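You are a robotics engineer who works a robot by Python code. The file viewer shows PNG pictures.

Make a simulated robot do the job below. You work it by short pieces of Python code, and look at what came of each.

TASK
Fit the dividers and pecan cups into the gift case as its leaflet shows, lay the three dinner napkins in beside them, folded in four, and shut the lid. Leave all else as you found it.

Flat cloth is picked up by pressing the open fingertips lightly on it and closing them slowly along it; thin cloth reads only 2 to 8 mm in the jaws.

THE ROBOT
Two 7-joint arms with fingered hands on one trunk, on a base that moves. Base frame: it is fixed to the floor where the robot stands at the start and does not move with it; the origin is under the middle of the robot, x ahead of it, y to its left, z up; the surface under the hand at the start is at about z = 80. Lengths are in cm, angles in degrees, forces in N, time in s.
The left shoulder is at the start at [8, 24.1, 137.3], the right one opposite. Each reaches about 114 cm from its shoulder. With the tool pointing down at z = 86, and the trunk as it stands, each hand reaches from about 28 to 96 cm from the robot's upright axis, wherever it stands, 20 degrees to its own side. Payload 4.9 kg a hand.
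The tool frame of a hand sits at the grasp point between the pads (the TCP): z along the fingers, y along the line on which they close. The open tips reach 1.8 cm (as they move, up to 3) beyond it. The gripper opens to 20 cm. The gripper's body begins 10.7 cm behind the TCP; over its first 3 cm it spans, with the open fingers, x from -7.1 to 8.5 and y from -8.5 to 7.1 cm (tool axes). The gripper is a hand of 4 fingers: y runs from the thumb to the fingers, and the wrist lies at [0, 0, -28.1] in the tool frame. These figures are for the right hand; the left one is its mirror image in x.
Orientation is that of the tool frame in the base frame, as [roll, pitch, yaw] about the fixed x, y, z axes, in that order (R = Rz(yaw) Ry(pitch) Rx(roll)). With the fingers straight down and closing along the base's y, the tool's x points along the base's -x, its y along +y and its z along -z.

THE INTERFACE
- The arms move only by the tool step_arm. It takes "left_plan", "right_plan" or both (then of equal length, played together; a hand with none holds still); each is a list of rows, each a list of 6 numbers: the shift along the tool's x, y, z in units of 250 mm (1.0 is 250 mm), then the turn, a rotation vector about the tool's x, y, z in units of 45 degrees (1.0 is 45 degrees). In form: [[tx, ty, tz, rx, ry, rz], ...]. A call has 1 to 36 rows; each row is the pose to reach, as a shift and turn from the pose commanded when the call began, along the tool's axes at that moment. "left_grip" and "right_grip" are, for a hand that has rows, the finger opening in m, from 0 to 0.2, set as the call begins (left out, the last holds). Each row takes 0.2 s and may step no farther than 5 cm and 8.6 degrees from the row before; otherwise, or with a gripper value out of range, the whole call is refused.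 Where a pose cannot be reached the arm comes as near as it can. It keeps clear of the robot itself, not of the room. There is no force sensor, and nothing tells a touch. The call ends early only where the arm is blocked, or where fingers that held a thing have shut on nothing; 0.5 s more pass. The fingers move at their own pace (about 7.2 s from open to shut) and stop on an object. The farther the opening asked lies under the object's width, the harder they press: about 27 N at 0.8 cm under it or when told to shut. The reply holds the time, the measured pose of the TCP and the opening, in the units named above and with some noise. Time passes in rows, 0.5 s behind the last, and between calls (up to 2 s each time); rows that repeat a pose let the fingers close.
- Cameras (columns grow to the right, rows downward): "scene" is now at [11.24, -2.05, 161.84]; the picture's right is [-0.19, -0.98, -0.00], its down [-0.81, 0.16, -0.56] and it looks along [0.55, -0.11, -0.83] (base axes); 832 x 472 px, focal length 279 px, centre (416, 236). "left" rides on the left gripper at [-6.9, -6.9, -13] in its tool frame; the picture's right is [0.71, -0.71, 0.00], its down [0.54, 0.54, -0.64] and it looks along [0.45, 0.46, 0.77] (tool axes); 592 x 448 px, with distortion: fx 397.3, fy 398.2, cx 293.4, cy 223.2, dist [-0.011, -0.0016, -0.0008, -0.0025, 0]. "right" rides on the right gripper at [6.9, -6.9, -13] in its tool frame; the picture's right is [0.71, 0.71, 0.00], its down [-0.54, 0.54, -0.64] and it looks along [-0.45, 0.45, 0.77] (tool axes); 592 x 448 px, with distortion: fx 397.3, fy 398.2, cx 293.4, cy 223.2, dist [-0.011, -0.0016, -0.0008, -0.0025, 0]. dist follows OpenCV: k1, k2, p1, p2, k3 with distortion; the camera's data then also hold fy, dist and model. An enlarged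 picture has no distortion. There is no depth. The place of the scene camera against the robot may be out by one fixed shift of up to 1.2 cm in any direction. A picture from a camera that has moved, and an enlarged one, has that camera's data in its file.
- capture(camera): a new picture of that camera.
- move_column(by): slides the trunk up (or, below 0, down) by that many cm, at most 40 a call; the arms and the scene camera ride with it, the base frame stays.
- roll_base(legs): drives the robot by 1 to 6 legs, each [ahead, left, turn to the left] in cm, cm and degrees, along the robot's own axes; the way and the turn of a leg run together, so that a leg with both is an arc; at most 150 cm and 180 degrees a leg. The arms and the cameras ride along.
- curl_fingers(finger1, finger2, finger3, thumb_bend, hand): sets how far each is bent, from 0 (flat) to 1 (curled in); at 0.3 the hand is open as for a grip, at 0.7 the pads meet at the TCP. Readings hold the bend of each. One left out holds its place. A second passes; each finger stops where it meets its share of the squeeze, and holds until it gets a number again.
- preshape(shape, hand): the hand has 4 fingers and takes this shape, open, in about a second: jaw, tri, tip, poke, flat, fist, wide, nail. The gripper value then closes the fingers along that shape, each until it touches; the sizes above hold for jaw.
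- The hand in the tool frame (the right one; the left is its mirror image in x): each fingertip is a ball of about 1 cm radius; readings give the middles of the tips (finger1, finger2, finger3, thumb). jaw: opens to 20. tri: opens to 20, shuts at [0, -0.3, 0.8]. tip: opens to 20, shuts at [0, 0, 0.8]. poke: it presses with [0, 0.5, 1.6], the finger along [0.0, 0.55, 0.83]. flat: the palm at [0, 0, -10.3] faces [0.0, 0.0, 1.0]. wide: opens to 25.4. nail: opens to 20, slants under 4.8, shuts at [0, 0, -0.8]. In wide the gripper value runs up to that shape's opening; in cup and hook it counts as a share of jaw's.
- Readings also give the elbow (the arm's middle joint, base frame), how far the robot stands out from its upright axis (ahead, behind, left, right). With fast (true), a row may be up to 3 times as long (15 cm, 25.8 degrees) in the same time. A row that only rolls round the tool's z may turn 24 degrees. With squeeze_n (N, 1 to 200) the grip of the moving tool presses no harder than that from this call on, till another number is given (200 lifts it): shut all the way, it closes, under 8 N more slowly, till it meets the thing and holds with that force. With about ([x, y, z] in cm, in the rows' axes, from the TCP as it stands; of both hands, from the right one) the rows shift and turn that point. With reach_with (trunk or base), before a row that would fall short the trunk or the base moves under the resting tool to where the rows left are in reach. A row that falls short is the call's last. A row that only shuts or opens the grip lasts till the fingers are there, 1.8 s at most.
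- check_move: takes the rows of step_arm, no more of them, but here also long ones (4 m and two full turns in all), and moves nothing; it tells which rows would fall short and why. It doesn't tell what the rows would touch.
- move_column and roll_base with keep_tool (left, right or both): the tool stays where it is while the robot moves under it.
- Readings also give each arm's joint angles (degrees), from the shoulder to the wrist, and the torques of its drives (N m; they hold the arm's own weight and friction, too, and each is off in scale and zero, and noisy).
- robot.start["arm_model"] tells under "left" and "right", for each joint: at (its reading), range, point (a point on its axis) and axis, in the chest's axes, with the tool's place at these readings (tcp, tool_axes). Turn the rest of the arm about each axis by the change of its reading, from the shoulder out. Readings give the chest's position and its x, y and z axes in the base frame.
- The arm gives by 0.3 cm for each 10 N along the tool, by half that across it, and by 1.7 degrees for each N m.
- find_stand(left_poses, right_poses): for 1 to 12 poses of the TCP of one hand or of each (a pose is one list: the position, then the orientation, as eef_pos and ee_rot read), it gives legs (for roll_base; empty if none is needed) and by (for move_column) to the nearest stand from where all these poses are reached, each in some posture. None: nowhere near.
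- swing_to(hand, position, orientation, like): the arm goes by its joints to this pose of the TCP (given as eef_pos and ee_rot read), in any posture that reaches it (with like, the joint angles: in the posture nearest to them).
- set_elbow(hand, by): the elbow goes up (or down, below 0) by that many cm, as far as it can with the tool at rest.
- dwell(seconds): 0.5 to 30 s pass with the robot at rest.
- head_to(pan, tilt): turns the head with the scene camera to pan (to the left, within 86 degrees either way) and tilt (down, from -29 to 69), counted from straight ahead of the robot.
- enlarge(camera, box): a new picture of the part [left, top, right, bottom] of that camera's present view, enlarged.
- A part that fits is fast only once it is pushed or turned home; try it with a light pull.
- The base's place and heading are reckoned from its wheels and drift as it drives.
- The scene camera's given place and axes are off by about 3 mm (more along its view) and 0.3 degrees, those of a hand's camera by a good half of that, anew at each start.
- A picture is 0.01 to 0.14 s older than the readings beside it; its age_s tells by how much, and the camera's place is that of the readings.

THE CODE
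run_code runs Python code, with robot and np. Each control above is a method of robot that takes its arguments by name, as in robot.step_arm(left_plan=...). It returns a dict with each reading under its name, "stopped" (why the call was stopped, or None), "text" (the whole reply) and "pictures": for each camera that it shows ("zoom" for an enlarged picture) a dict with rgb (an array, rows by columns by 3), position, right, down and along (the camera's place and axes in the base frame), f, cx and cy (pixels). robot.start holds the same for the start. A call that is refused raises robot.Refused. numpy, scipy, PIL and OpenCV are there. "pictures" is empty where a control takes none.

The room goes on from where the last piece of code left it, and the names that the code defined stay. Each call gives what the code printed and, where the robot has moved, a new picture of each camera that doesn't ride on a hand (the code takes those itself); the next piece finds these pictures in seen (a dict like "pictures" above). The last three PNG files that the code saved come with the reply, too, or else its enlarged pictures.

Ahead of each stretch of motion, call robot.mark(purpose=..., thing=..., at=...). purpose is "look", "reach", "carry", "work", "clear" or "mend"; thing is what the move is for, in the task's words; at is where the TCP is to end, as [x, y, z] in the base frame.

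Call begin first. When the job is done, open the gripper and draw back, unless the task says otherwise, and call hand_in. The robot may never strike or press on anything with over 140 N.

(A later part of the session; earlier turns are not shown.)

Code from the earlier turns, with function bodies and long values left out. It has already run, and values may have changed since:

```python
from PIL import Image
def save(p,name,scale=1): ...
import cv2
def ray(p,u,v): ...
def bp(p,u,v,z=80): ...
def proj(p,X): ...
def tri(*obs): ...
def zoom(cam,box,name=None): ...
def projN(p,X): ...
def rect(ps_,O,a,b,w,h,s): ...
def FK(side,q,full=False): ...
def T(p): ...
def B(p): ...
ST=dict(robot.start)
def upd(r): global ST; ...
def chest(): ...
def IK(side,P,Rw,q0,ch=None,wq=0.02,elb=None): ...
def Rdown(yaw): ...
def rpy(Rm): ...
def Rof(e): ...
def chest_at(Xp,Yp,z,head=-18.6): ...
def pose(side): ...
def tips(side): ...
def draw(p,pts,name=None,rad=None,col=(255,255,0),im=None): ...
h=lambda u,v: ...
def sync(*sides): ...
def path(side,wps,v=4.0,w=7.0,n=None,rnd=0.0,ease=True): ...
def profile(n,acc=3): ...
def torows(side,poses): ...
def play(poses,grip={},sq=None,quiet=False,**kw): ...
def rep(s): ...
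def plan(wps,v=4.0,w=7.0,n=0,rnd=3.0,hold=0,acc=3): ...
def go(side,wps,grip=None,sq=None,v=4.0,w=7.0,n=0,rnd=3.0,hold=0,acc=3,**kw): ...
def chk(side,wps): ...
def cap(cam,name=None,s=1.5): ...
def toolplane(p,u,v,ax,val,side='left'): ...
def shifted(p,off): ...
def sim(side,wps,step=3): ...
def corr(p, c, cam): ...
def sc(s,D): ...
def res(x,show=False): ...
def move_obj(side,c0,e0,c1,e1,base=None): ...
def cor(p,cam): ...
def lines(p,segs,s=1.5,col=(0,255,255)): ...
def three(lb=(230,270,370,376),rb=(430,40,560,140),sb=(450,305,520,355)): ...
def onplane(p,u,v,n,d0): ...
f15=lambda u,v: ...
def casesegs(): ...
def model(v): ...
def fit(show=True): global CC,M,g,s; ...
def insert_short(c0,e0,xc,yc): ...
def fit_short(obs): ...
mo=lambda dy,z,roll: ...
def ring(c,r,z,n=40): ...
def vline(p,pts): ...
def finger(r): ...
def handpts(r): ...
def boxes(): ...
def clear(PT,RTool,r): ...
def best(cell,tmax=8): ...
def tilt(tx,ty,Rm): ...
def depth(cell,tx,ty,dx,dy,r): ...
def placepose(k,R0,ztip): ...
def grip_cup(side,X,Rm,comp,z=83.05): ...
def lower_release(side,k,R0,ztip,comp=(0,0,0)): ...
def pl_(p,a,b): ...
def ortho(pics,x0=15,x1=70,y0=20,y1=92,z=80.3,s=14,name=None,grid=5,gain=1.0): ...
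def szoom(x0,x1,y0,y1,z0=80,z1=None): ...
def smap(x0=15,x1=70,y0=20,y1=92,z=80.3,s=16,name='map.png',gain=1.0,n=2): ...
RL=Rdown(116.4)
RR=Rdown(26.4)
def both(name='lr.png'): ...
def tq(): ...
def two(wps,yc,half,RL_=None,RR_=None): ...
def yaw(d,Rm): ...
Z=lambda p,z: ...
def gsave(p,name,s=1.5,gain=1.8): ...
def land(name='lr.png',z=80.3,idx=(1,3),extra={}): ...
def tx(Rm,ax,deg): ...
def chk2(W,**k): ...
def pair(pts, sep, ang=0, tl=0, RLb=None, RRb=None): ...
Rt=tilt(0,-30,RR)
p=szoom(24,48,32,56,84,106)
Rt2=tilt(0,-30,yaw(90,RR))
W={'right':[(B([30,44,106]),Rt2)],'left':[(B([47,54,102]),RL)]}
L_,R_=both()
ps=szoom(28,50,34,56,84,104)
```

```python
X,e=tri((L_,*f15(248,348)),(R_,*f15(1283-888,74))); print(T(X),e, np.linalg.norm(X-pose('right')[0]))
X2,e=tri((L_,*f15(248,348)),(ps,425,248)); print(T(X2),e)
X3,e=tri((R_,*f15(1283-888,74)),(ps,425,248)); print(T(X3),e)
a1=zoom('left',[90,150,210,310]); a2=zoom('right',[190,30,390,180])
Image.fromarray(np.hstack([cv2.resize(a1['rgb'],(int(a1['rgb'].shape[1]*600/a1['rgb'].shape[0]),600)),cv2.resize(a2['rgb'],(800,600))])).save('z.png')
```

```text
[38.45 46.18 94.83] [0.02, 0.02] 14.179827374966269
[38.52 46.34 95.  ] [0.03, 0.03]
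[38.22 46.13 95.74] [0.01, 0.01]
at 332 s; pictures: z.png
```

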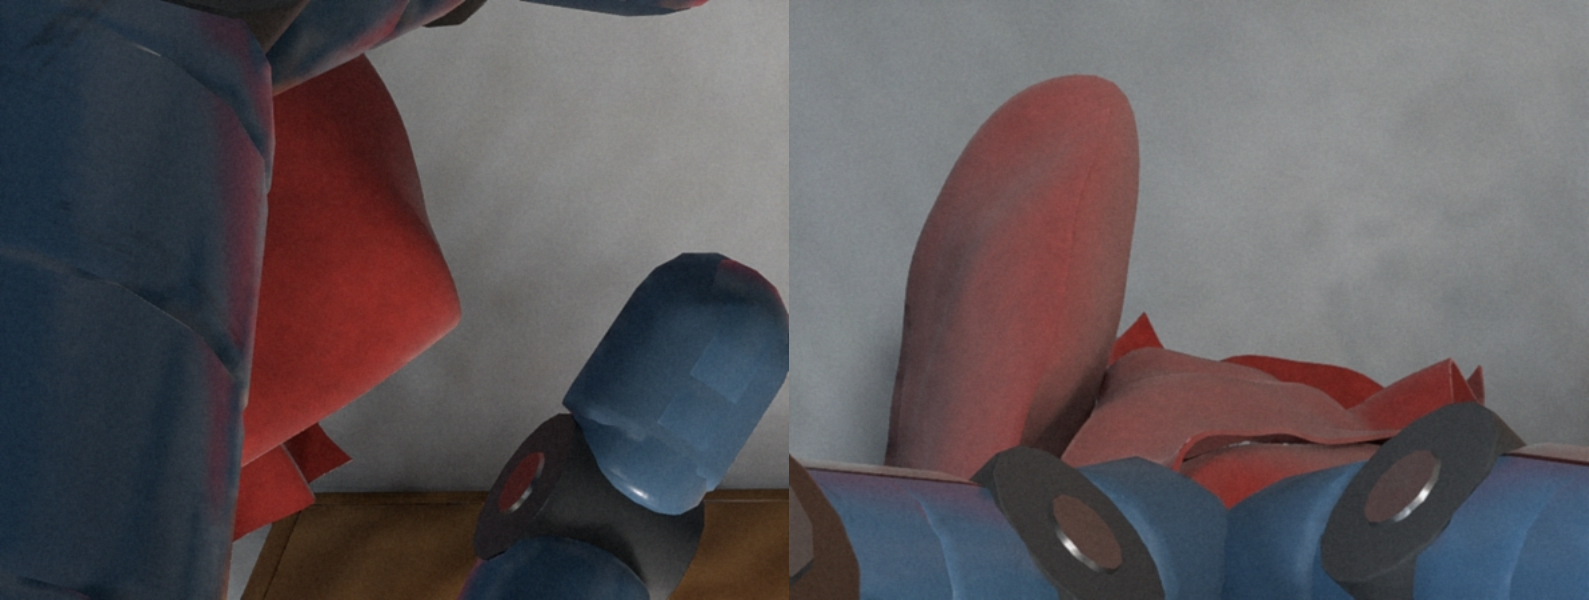

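```python
Rl=tilt(0,42,RL); print(T(Rl[:,2]))
G=B([36.75,46.5,96.0])
W={'left':[(G-Rl[:,2]*6,Rl)]}
chk('left',W['left']+[(G,Rl)]); sim('left',W['left']+[(G,Rl)])
play(plan(W,v=2.2,w=6,acc=3),{'left':7})
L_,R_=both()
tl=np.array(ST['left_fingertips'])
fut=[G+Rl@t_ for t_ in tl]
ims=[]
for p_ in (L_,R_):
    ims.append(cv2.resize(draw(p_,fut+[G+Rl[:,2]*0.8],rad=1.0),None,fx=1.5,fy=1.5,interpolation=cv2.INTER_CUBIC))
Image.fromarray(np.hstack(ims)).save('lr.png')
```

```text
[-0.67  0.   -0.74]
every row is in reach
left fingertips at the last pose, as now bent (base frame): [[48.0, 35.9, 97.2], [46.3, 30.6, 97.3], [50.3, 29.2, 93.6], [52.0, 34.5, 93.6]]
0 [ 46.84  53.8  101.96] [  70.   76. -117.  120.   64.  -76.  -79.] 0.0 elb [ 22.45  84.62 142.31]
3 [ 44.56  51.07 101.4 ] [  62.   74. -115.  112.   79.  -84.  -82.] 0.0 elb [ 27.47  81.54 141.25]
6 [ 41.56  47.62 100.54] [  53.   70. -114.   99.   93.  -94.  -85.] 0.0 elb [ 32.36  76.49 138.24]
9 [37.16 46.51 96.44] [  52.   66. -118.   96.   94.  -94.  -86.] 0.0 elb [ 31.66  75.12 135.  ]
10 [36.75 46.5  96.  ] [  53.   66. -119.   96.   93.  -94.  -85.] 0.0 elb [ 31.45  75.15 134.76]
left T [ 40.8   46.55 100.47] err [0.04 0.05 0.01] rot [-0.47 -0.11 -0.02] w 6.87 elb [ 33.27  74.5  138.1 ] q [50.9, 69.5, -114.9, 95.6, 98.0, -95.8, -86.5] t 334.6
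at 335 s; pictures: scene, lr.png
```

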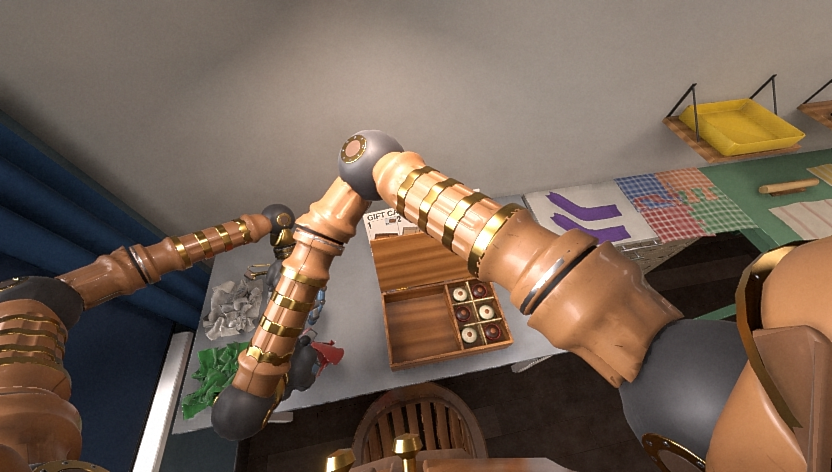

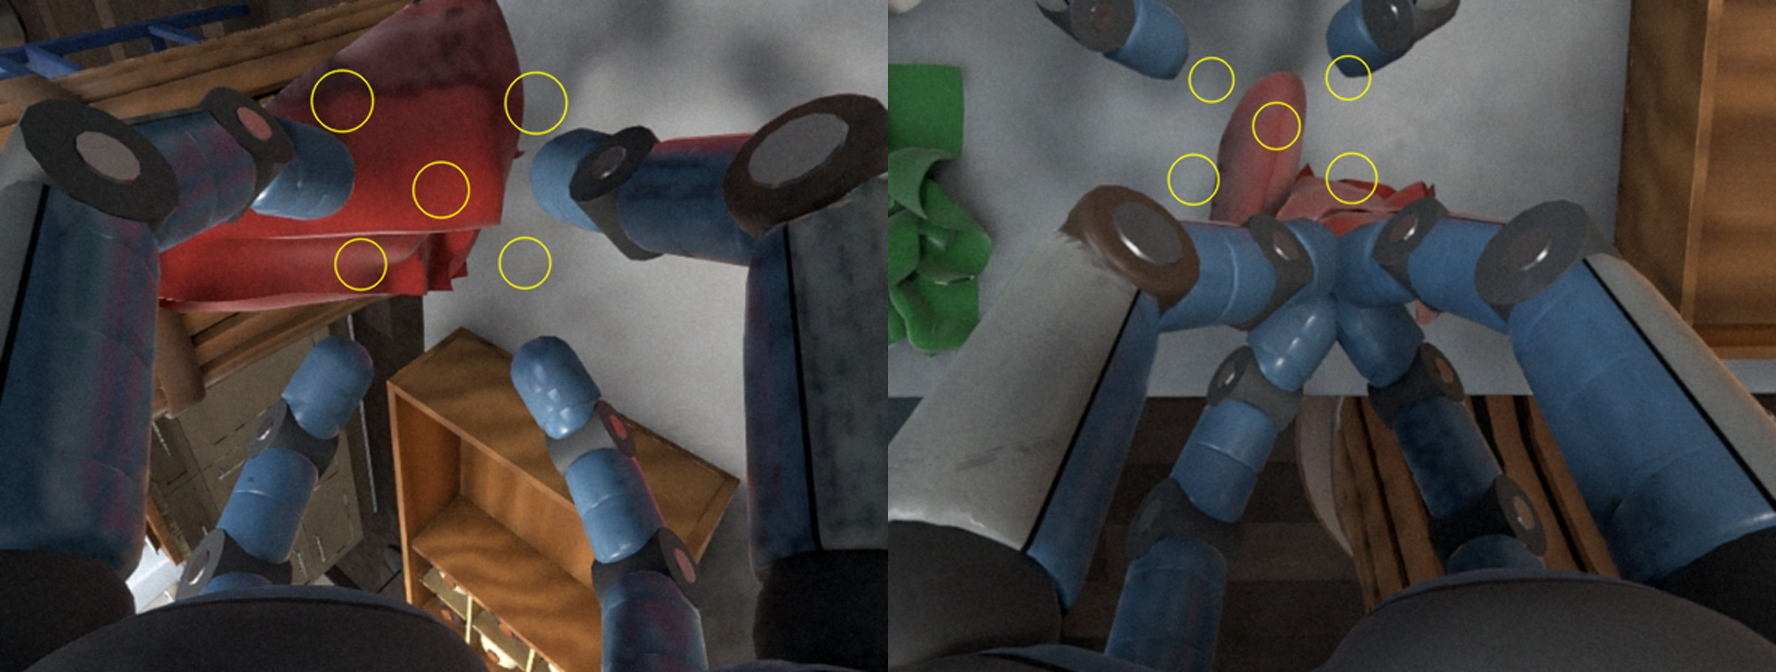

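```python
G2=G+B([0.1,0.2,0.1])
go('left',[(G2,Rl)],v=1.5,acc=2,grip=6)
go('left',[(G2,Rl)],n=10,grip=0,sq=14)
print(ST['left_fingertips'])
L_,R_=both()
```

```text
left T [36.89 46.76 96.11] err [0.04 0.06 0.01] rot [-0.49 -0.24 -0.06] w 6.0 elb [ 31.   75.  135.5] q [53.7, 66.2, -119.2, 97.0, 93.5, -92.9, -86.2] t 336.1
left T [36.89 46.78 96.13] err [0.04 0.08 0.03] rot [-0.49 -0.24 -0.06] w 0.0 elb [ 31.   75.  135.5] q [53.8, 66.2, -119.3, 97.1, 93.5, -92.9, -86.2] t 340.4
[[-0.89, -0.03, 1.33], [0.13, 1.55, 0.92], [1.44, 0.22, 1.09], [0.0, -1.08, 0.89]]
at 340 s; pictures: scene, lr.png
```

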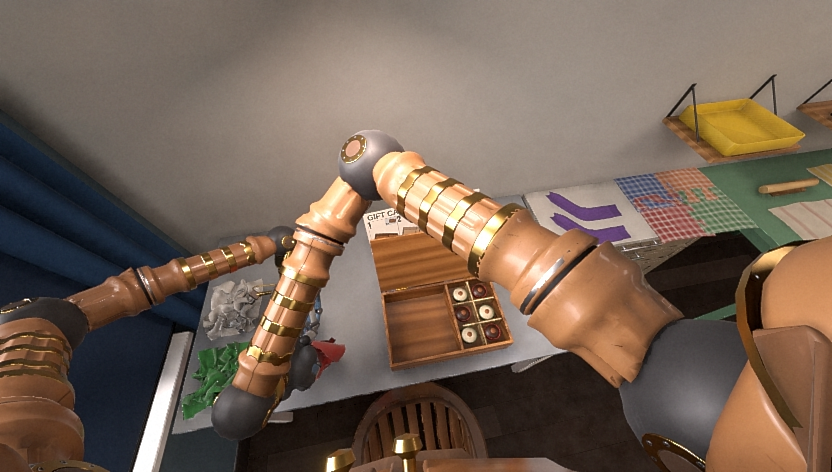

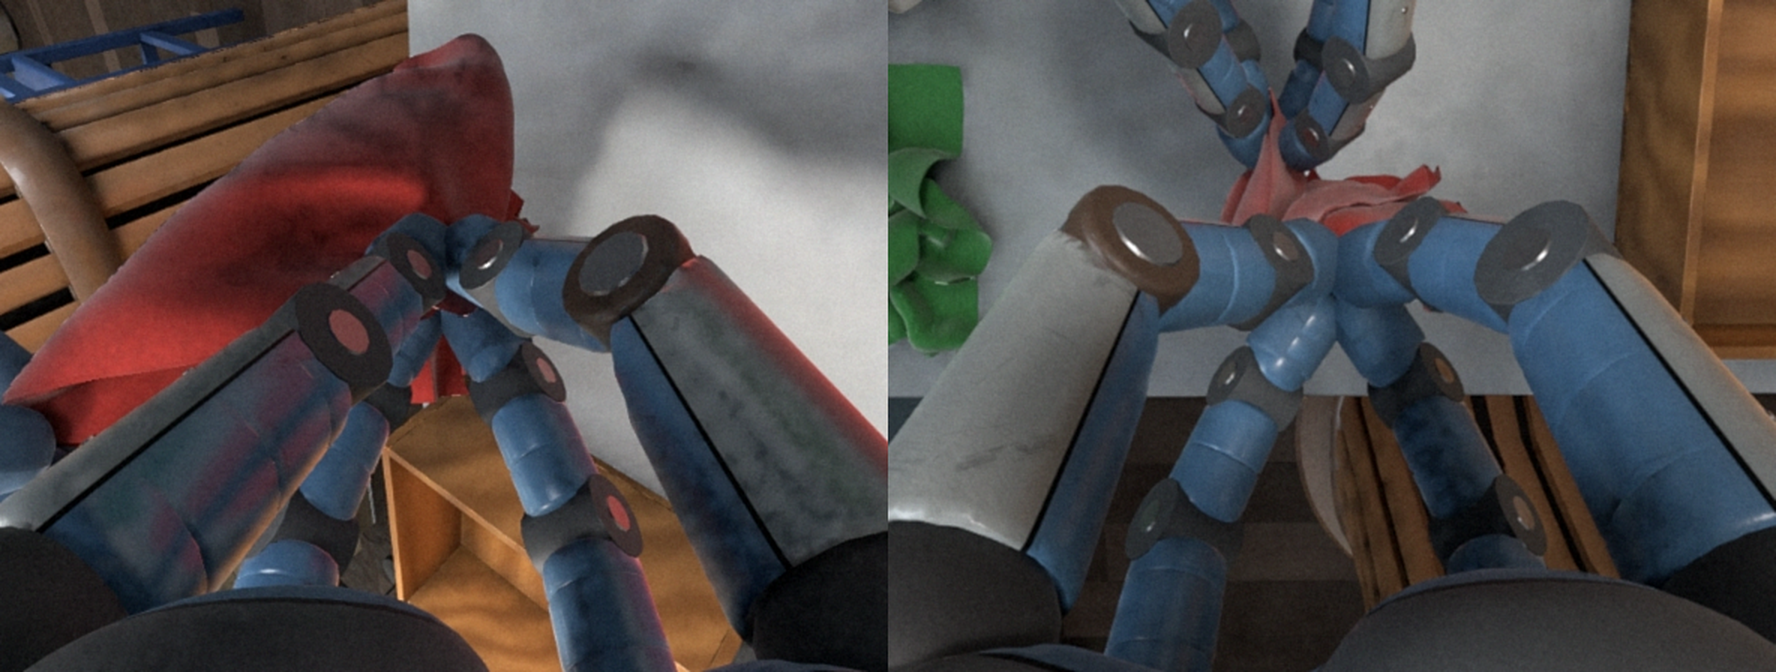

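```python
robot.mark(purpose='work',thing='red napkin',at=list(B([42.8,44,102])))
def wp2(cR,elev,az,Rr,Rl_,sep=12.2):
    cR=np.array(cR,float); e_,a_=np.radians(elev),np.radians(az)
    cL=cR+sep*np.array([np.cos(e_)*np.cos(a_),np.cos(e_)*np.sin(a_),np.sin(e_)])
    return (B(cL)-Rl_[:,2]*1.0,Rl_),(B(cR)-Rr[:,2]*0.45,Rr)
ws=[wp2((30.3,44,104.5),-38,14,tilt(0,-30,yaw(60,RR)),tilt(0,32,RL)),
    wp2((30.4,44,103),-18,6,tilt(0,-26,yaw(30,RR)),tilt(0,18,RL)),
    wp2((30.5,44,101.5),0,0,tilt(0,-16,RR),tilt(0,0,RL))]
W={'left':[w_[0] for w_ in ws],'right':[w_[1] for w_ in ws]}
pp=plan(W,v=2,w=7,rnd=1)
print([round(float(np.linalg.norm(a_[0]+a_[1][:,2]-b_[0]-0.45*b_[1][:,2])),1) for a_,b_ in zip(pp['left'],pp['right'])])
chk2(W,v=2,w=7,rnd=1)
play(pp)
L_,R_=both()
ps=szoom(24,50,34,56,84,104); Image.fromarray(ps['rgb']).save('z.png')
```

```text
[12.1, 12.1, 12.0, 12.0, 12.1, 12.1, 12.1, 12.1, 12.1, 12.2, 12.1, 12.1, 12.1, 12.1, 12.1, 12.2, 12.2]
every row is in reach
left fingertips at the last pose, as now bent (base frame): [[54.2, 29.0, 101.3], [53.2, 27.3, 101.6], [54.9, 26.8, 101.5], [55.5, 28.6, 101.7]]
right fingertips at the last pose, as now bent (base frame): [[42.2, 31.5, 101.4], [42.7, 32.8, 101.3], [44.0, 32.5, 101.8], [43.5, 30.9, 101.7]]
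left T [ 42.65  44.12 102.58] err [-0.05  0.12  0.08] rot [-0.28 -0.42 -0.2 ] w 0.0 elb [ 26.33  81.03 140.9 ] q [63.5, 73.6, -119.5, 129.0, 57.7, -78.7, -62.9] t 344.4
right T [ 30.36  44.04 101.97] err [-0.02  0.04  0.04] rot [-0.27  0.21 -0.24] w 1.44 elb [ 42.98   8.35 134.1 ] q [-11.2, 63.0, -104.9, 108.7, 46.7, -95.4, -9.7] t 344.4
at 345 s; pictures: scene, lr.png, z.png
```

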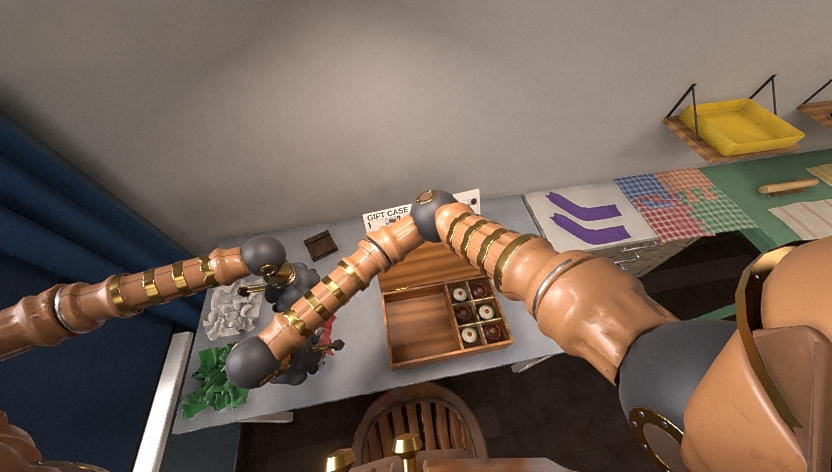

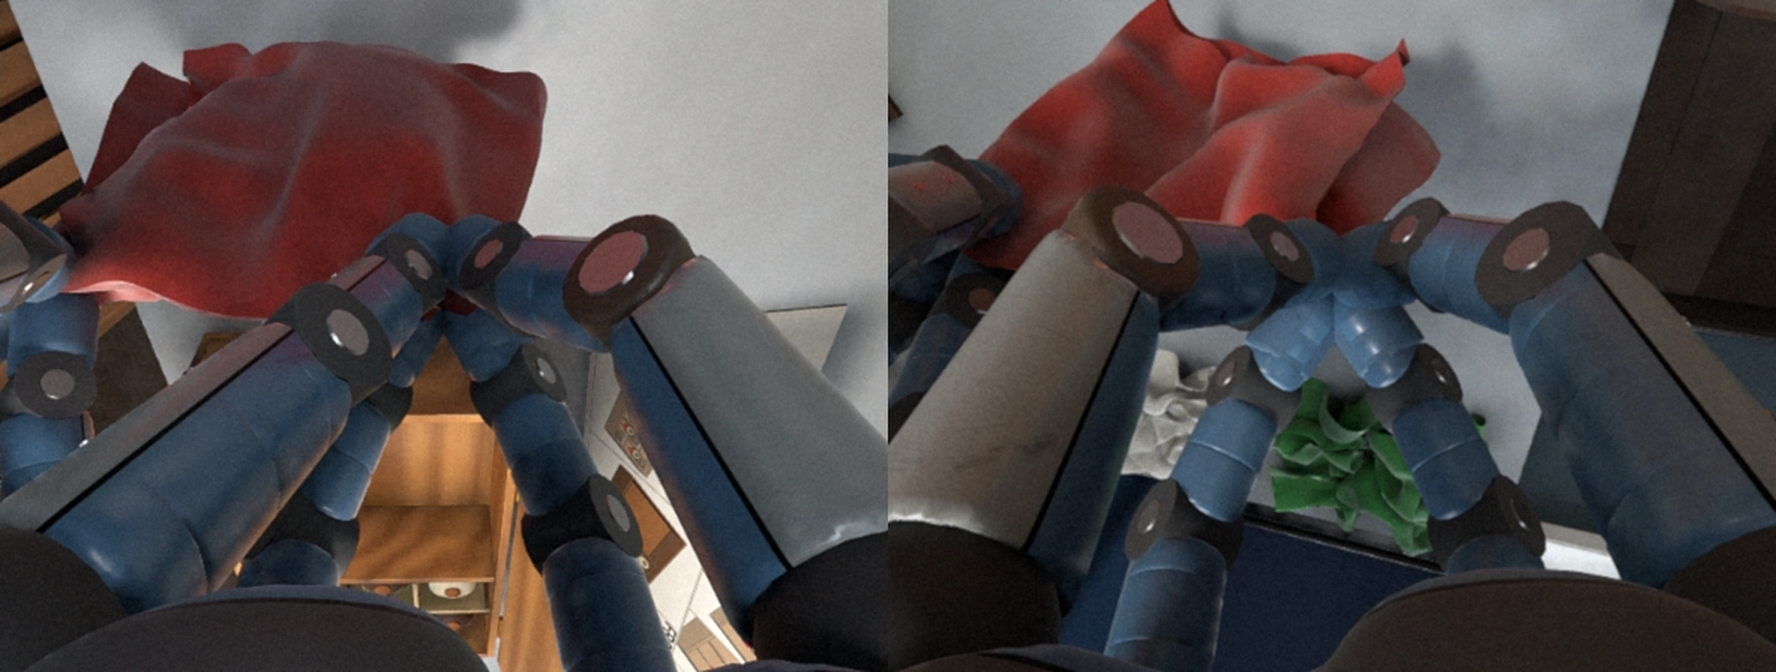

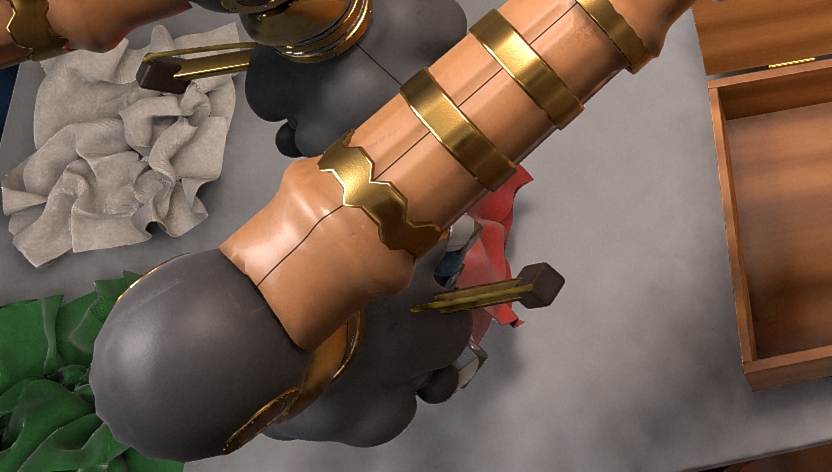

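```python
for a_,b_ in (((535,178),(1167-888,0)),((522,323),(1403-888,42))):
    X,e=tri((ps,*a_),(R_,*f15(*b_))); print(T(X),e)
print(T(bp(L_,*f15(545,85),86)),T(bp(L_,*f15(140,62),86)),T(bp(L_,*f15(183,50),86)))
robot.mark(purpose='carry',thing='red napkin',at=list(B([42.8,5.2,88.8])))
Rr_=tilt(0,-14,RR); Rl_=tilt(0,-2,RL)
pts=[(35,96),(26,92.2),(15,91.5),(5.3,88.7)]
W={'left':[(B([42.9,y_,z_+0.4]),Rl_) for y_,z_ in pts],'right':[(B([30.0,y_,z_-0.1]),Rr_) for y_,z_ in pts]}
chk2(W,v=2.2); sim('left',W['left'],4); sim('right',W['right'],4)
```

```text
[43.74 40.42 84.87] [0.08, 0.08]
[31.55 41.19 86.83] [0.02, 0.02]
[47.77 44.7  86.  ] [28.79 45.82 86.  ] [30.93 46.33 86.  ]
every row is in reach
left fingertips at the last pose, as now bent (base frame): [[42.0, -7.8, 88.0], [41.1, -9.6, 88.3], [42.7, -10.0, 88.2], [43.3, -8.2, 88.4]]
right fingertips at the last pose, as now bent (base frame): [[29.3, -5.0, 88.1], [29.8, -3.7, 88.0], [31.2, -4.1, 88.5], [30.6, -5.6, 88.3]]
0 [ 42.71  43.48 102.15] [  62.   73. -119.  128.   58.  -79.  -62.] 0.0 elb [ 27.52  80.88 139.91]
4 [42.89 32.74 95.52] [  49.   62. -120.  120.   49.  -81.  -53.] 0.0 elb [ 32.69  72.19 132.55]
8 [42.9  18.19 92.06] [  28.   53. -112.  107.   47.  -84.  -47.] 0.0 elb [ 37.26  58.78 127.34]
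12 [42.9   5.91 89.28] [   8.   50. -102.   91.   47.  -82.  -45.] 0.0 elb [ 38.71  46.38 125.87]
13 [42.9  5.3 89.1] [   7.   50. -102.   90.   47.  -82.  -45.] 0.0 elb [ 38.7   45.74 125.85]
0 [ 30.35  43.48 101.58] [ -10.   63. -106.  110.   46.  -94.  -10.] 0.0 elb [ 43.32   7.91 134.08]
4 [30.01 32.72 95.01] [   4.   61. -120.  117.   39.  -88.   -9.] 0.0 elb [ 43.73  -1.94 132.22]
8 [30.   18.18 91.56] [  21.   66. -139.  127.   28.  -80.   -6.] 0.0 elb [ 43.65 -14.11 134.94]
12 [30.    5.91 88.78] [  64.   56. -147.  129.   14.  -80.  -41.] 0.87 elb [ 23.23 -33.41 127.91]
13 [30.   5.3 88.6] [  66.   56. -147.  129.   14.  -80.  -43.] 1.09 elb [ 22.37 -33.86 127.87]
at 345 s; pictures: scene
```

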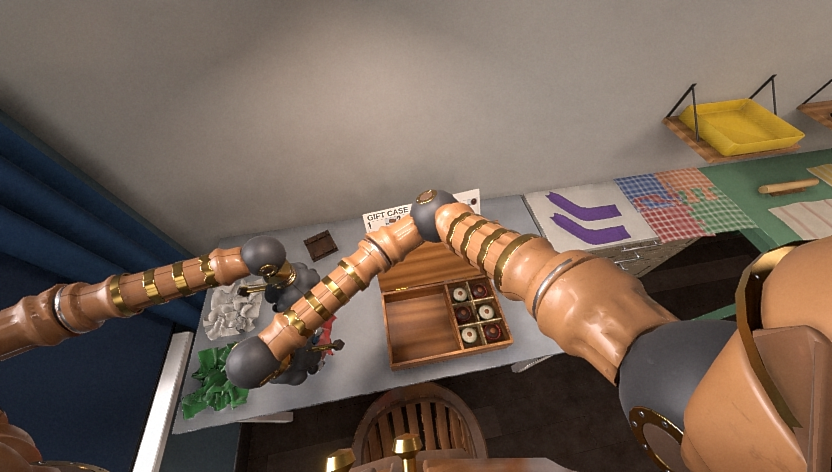

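```python
Rr_=tilt(0,-6,RR); Rl_=tilt(0,8,RL)
W={'left':[(B([41.9,y_,z_+0.4]),Rl_) for y_,z_ in pts],'right':[(B([29.0,y_,z_-0.1]),Rr_) for y_,z_ in pts]}
chk2(W,v=2.0)
play(plan(W,v=2.0,rnd=3))
L_,R_=both()
ps=szoom(22,50,-2,28,81,90); Image.fromarray(ps['rgb']).save('z.png')
```

```text
every row is in reach
left fingertips at the last pose, as now bent (base frame): [[40.8, -7.4, 88.1], [39.9, -9.2, 88.4], [41.6, -9.6, 88.1], [42.1, -7.8, 88.3]]
right fingertips at the last pose, as now bent (base frame): [[28.3, -4.7, 88.2], [28.8, -3.4, 88.1], [30.2, -3.8, 88.3], [29.6, -5.3, 88.2]]
left T [41.76  5.3  89.32] err [-0.14 -0.    0.22] rot [-0.19 -0.16 -0.22] w 0.0 elb [ 39.56  45.49 127.1 ] q [7.6, 51.7, -100.9, 87.6, 59.3, -80.3, -50.0] t 351.1
right T [28.82  5.28 88.6 ] err [-0.18 -0.02  0.  ] rot [-0.2  -0.01 -0.17] w 1.44 elb [ 32.63 -31.75 133.4 ] q [49.8, 65.0, -146.9, 128.9, 25.4, -72.9, -28.8] t 351.1
at 351 s; pictures: scene, lr.png, z.png
```

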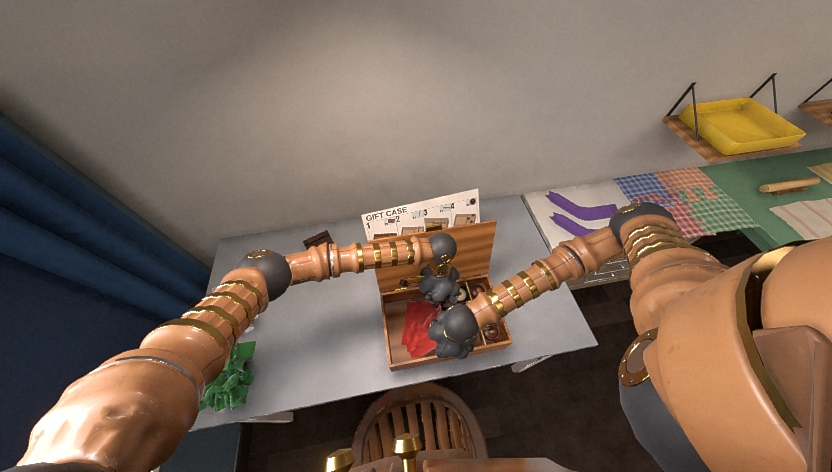

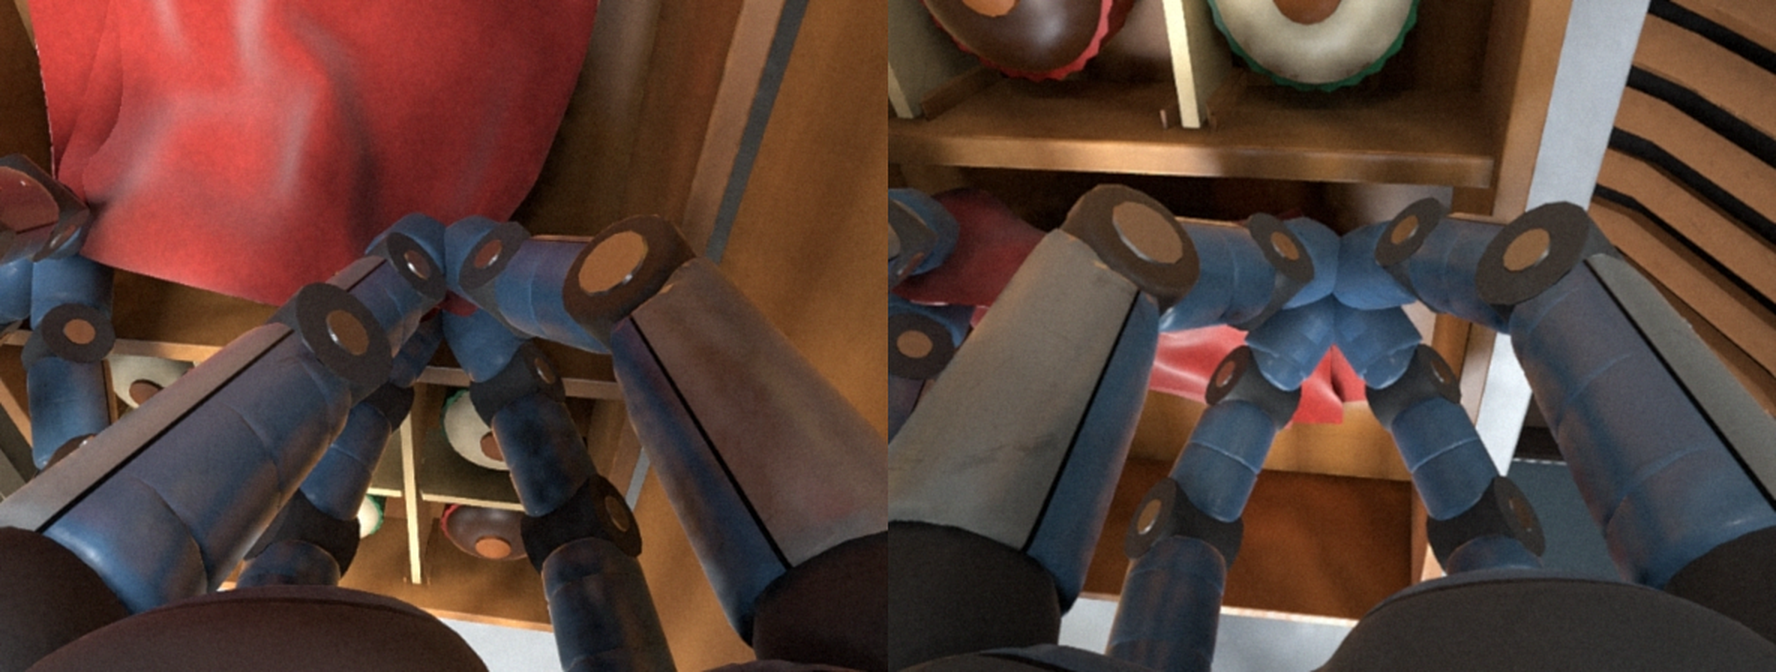

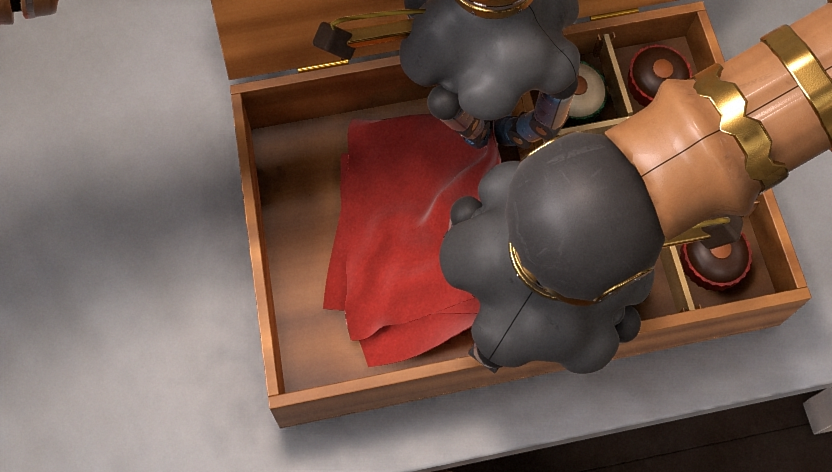

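```python
robot.mark(purpose='clear',thing='red napkin',at=list(B([43,9,96])))
W={'left':[(B([42.4,7.0,88.0]),Rl_)],'right':[(B([29.3,6.8,88.5]),Rr_)]}
play(plan(W,n=5,hold=2),{'left':3.2,'right':3.2})
L_,R_=both()
ps=szoom(22,50,-2,28,81,90); Image.fromarray(ps['rgb']).save('z.png')
```

```text
left T [42.28  6.98 88.21] err [-0.12 -0.02  0.21] rot [-0.12 -0.09 -0.22] w 3.18 elb [ 39.11  46.82 126.71] q [9.9, 51.1, -102.3, 87.7, 58.6, -79.5, -51.4] t 353.3
right T [29.52  6.6  88.64] err [ 0.22 -0.2   0.14] rot [-0.27  0.06  0.13] w 3.18 elb [ 33.32 -30.67 132.8 ] q [48.1, 64.1, -145.0, 128.1, 26.7, -73.9, -29.1] t 353.3
at 353 s; pictures: scene, lr.png, z.png
```

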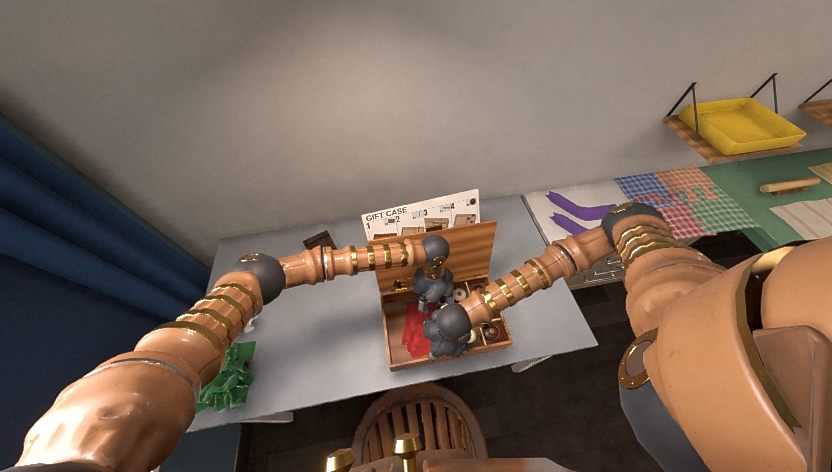

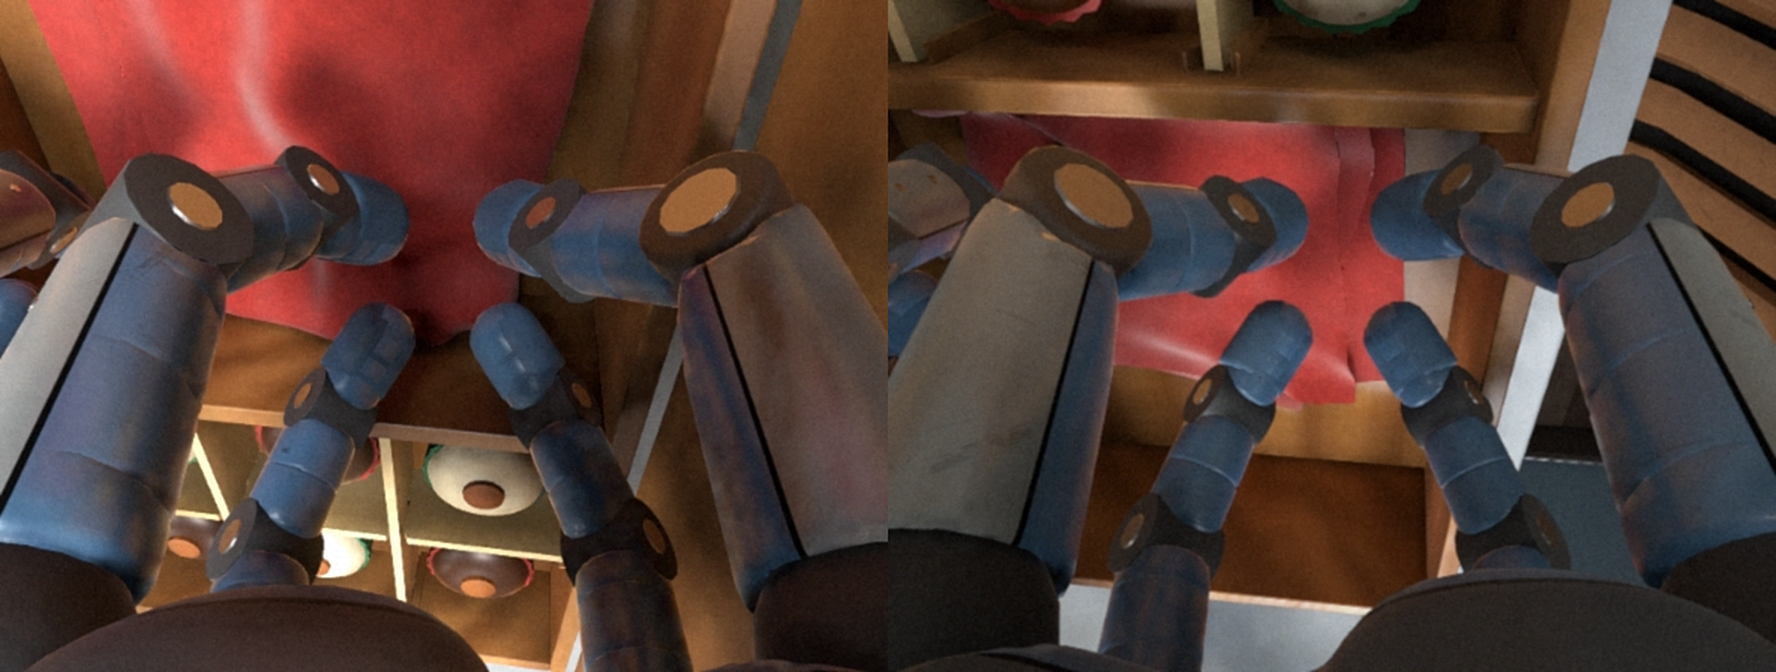

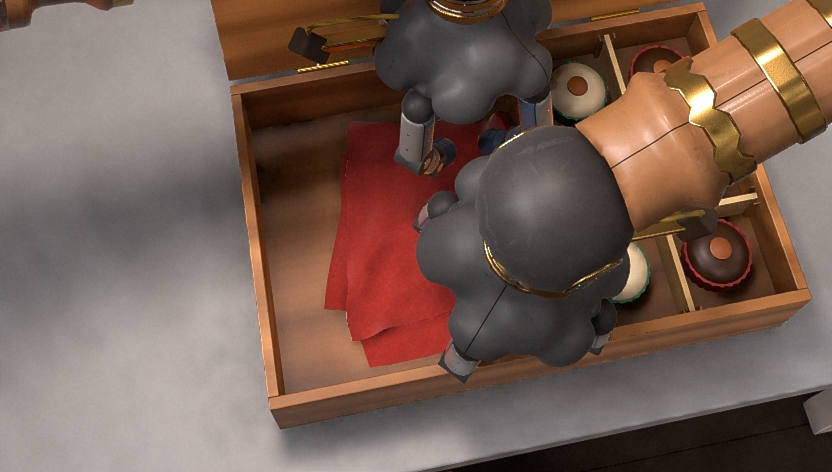

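```python
W={'left':[(B([42.4,8,93]),Rl_),(B([42,18,98]),RL),(B([42,38,100]),RL)],'right':[(B([29.5,7.5,93]),Rr_),(B([29,14,98]),RR),(B([29,24,100]),RR)]}
W={'left':W['left'],'right':[(B([29.5,7.5,93]),Rr_),(B([30,7,98]),RR),(B([33,5,101]),RR)]}
play(plan(W,v=3.5,rnd=2))
L_,R_=both()
ps=szoom(22,50,-2,28,81,90); Image.fromarray(ps['rgb']).save('z.png')
ortho([ps],22,50,-2,28,81.3,24,'m.png',gain=1.3);
```

```text
left T [ 41.97  38.06 100.01] err [-0.03  0.06  0.01] rot [-0.21 -0.07 -0.1 ] w 3.18 elb [ 30.26  76.87 137.8 ] q [56.0, 69.5, -120.6, 126.6, 54.7, -79.8, -56.3] t 357.1
right T [ 32.81   5.04 101.  ] err [-0.19  0.04  0.  ] rot [-0.21  0.07 -0.1 ] w 3.18 elb [ 35.55 -34.15 142.1 ] q [50.1, 76.3, -131.0, 138.0, 49.1, -75.7, -35.7] t 357.1
at 357 s; pictures: scene, lr.png, z.png, m.png
```

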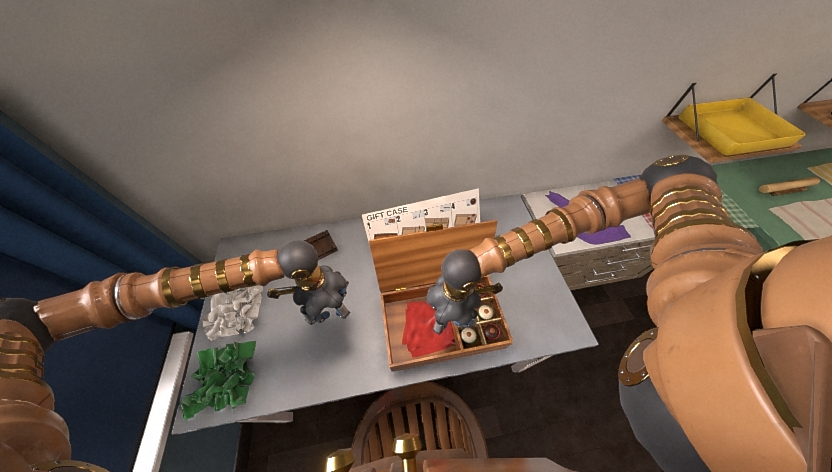

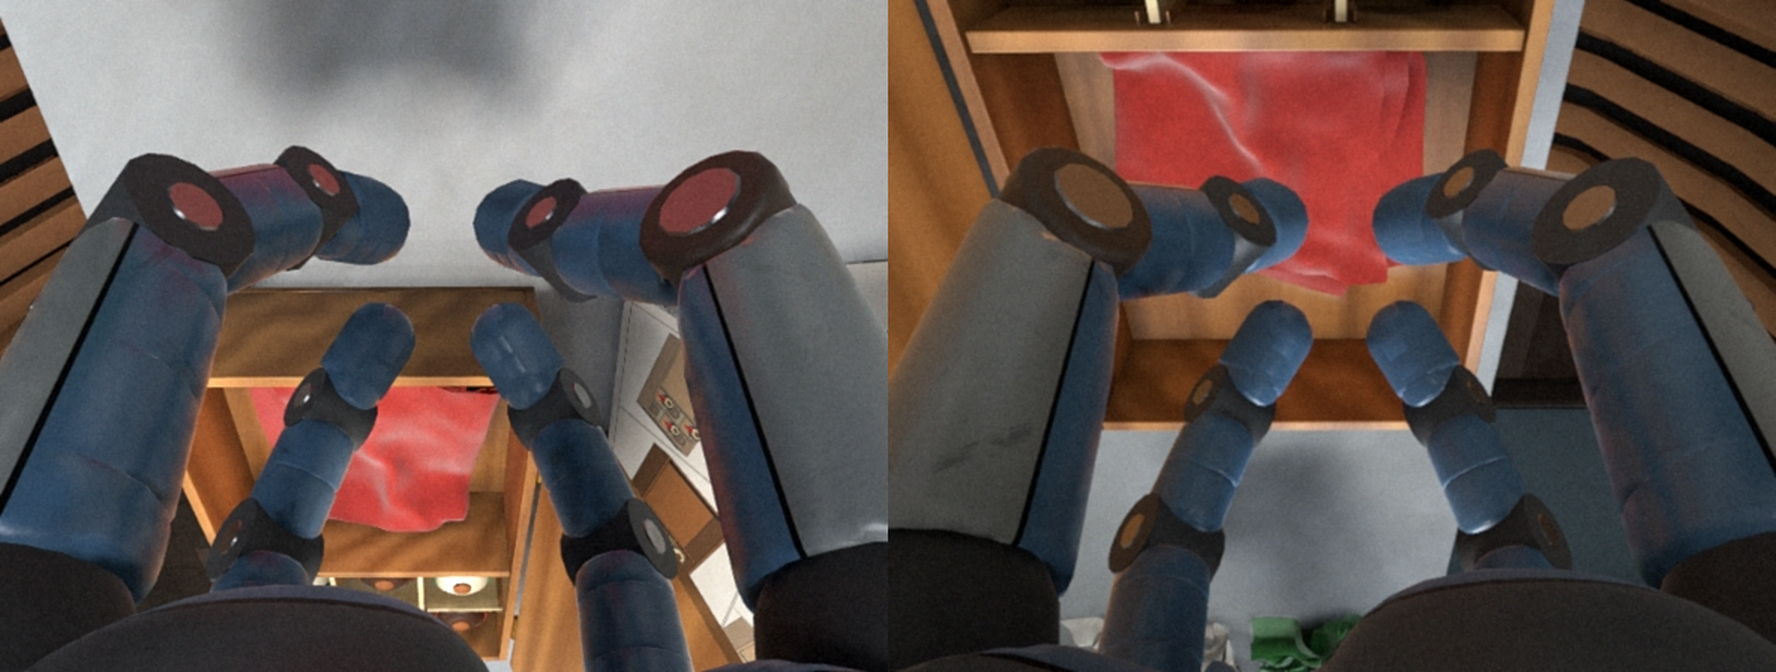

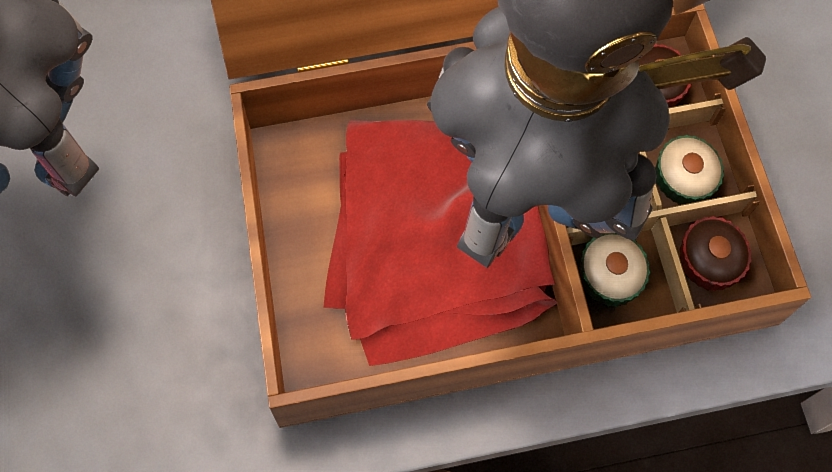

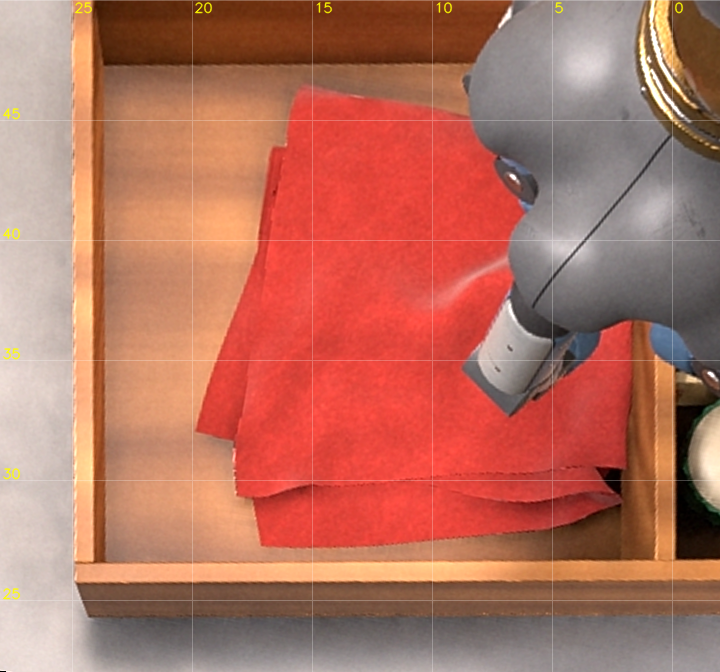

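```python
robot.mark(purpose='work',thing='red napkin',at=list(B([39.5,13,82.8])))
go('right',[(B([38.5,9.8,94]),RR),(B([39.3,10,88]),RR),(B([39.3,10,82.85]),RR)],v=2.5,rnd=1.5,acc=4)
L_,R_=both()
```

```text
right T [39.21  9.97 82.83] err [-0.09 -0.03 -0.02] rot [-0.21  0.07 -0.1 ] w 3.24 elb [ 36.73 -25.73 132.  ] q [40.2, 62.2, -134.4, 108.1, 44.7, -63.9, -43.6] t 360.9
at 361 s; pictures: scene, lr.png
```

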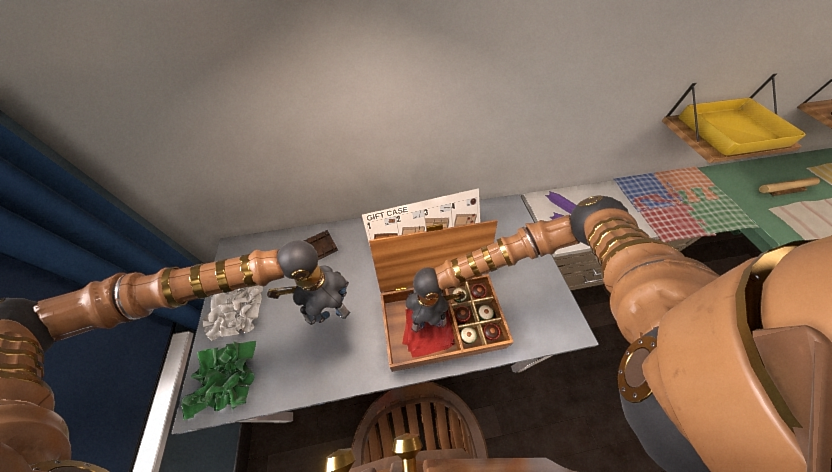

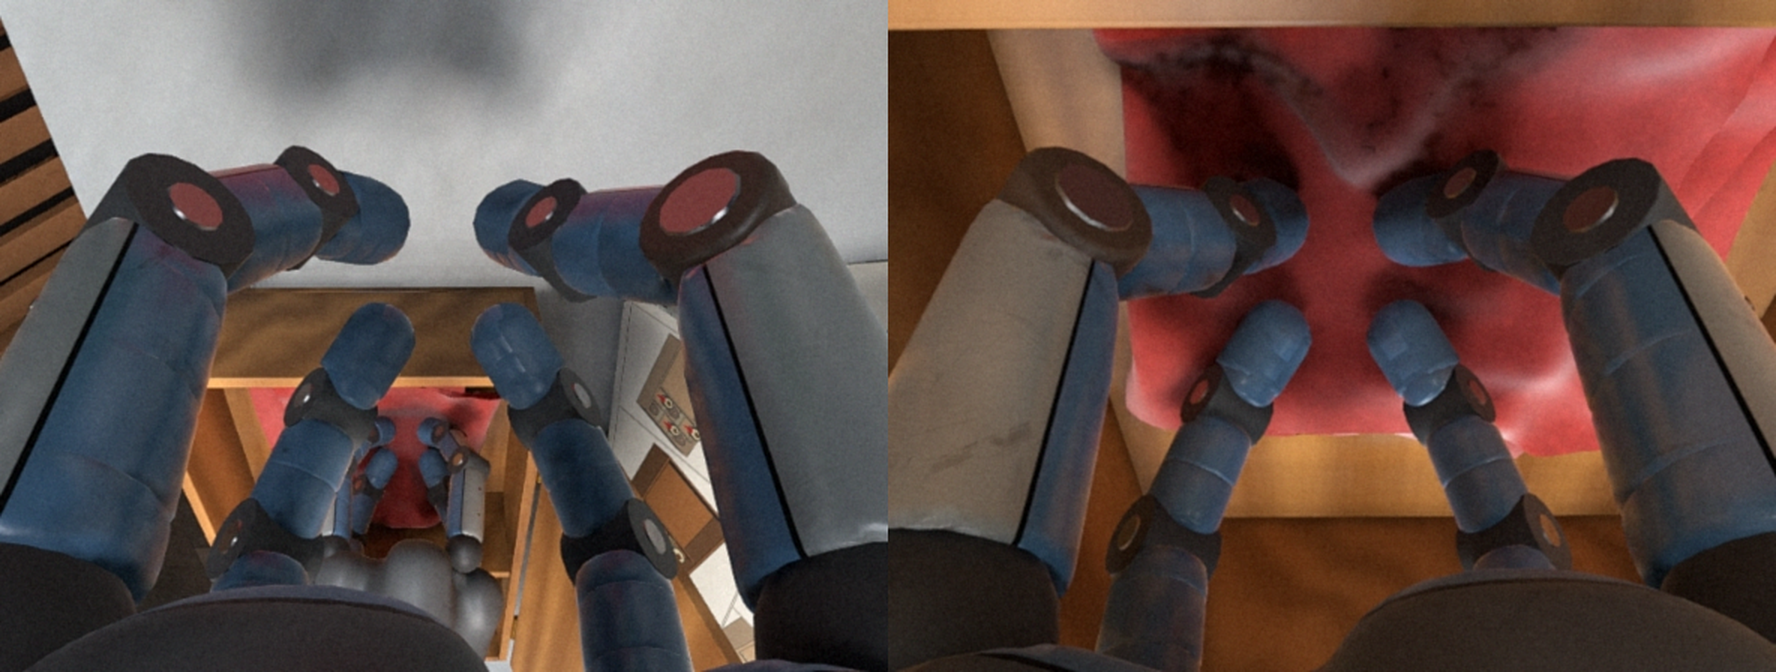

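```python
R5=yaw(5,RR)
go('right',[(B([39.3,10.1,82.65]),RR),(B([39.3,13.0,82.65]),R5)],v=0.7,acc=2,rnd=0.2)
robot.mark(purpose='clear',thing='red napkin',at=list(B([36,30,100])))
W={'right':[(B([39.2,13.0,90]),R5),(B([38,17,97]),RR),(B([36,36,100]),RR)],'left':[(B([40,52,100]),RL),(B([38,60,98]),RL)]}
play(plan(W,v=3.5,rnd=1.5))
L_,R_=both()
ps=szoom(22,50,-2,28,81,90); Image.fromarray(ps['rgb']).save('z.png')
ortho([ps],22,50,-2,28,81.3,24,'m.png',gain=1.3);
```

```text
right T [39.18 12.87 82.74] err [-0.12 -0.13  0.09] rot [-0.24  0.33 -0.4 ] w 3.18 elb [ 38.14 -23.04 131.6 ] q [35.8, 61.5, -132.8, 106.5, 46.0, -64.4, -46.2] t 362.9
right T [ 35.99  35.97 100.03] err [-0.01 -0.03  0.03] rot [-0.07 -0.07 -0.2 ] w 3.24 elb [ 44.25  -4.52 133.2 ] q [7.8, 61.5, -105.6, 109.2, 57.8, -86.3, -27.6] t 366.8
left T [38.05 60.05 97.94] err [ 0.05  0.05 -0.06] rot [-0.14 -0.14 -0.1 ] w 3.18 elb [ 14.36  87.45 146.8 ] q [80.7, 82.2, -131.0, 125.9, 56.4, -63.1, -79.5] t 366.8
at 367 s; pictures: scene, lr.png, z.png, m.png
```

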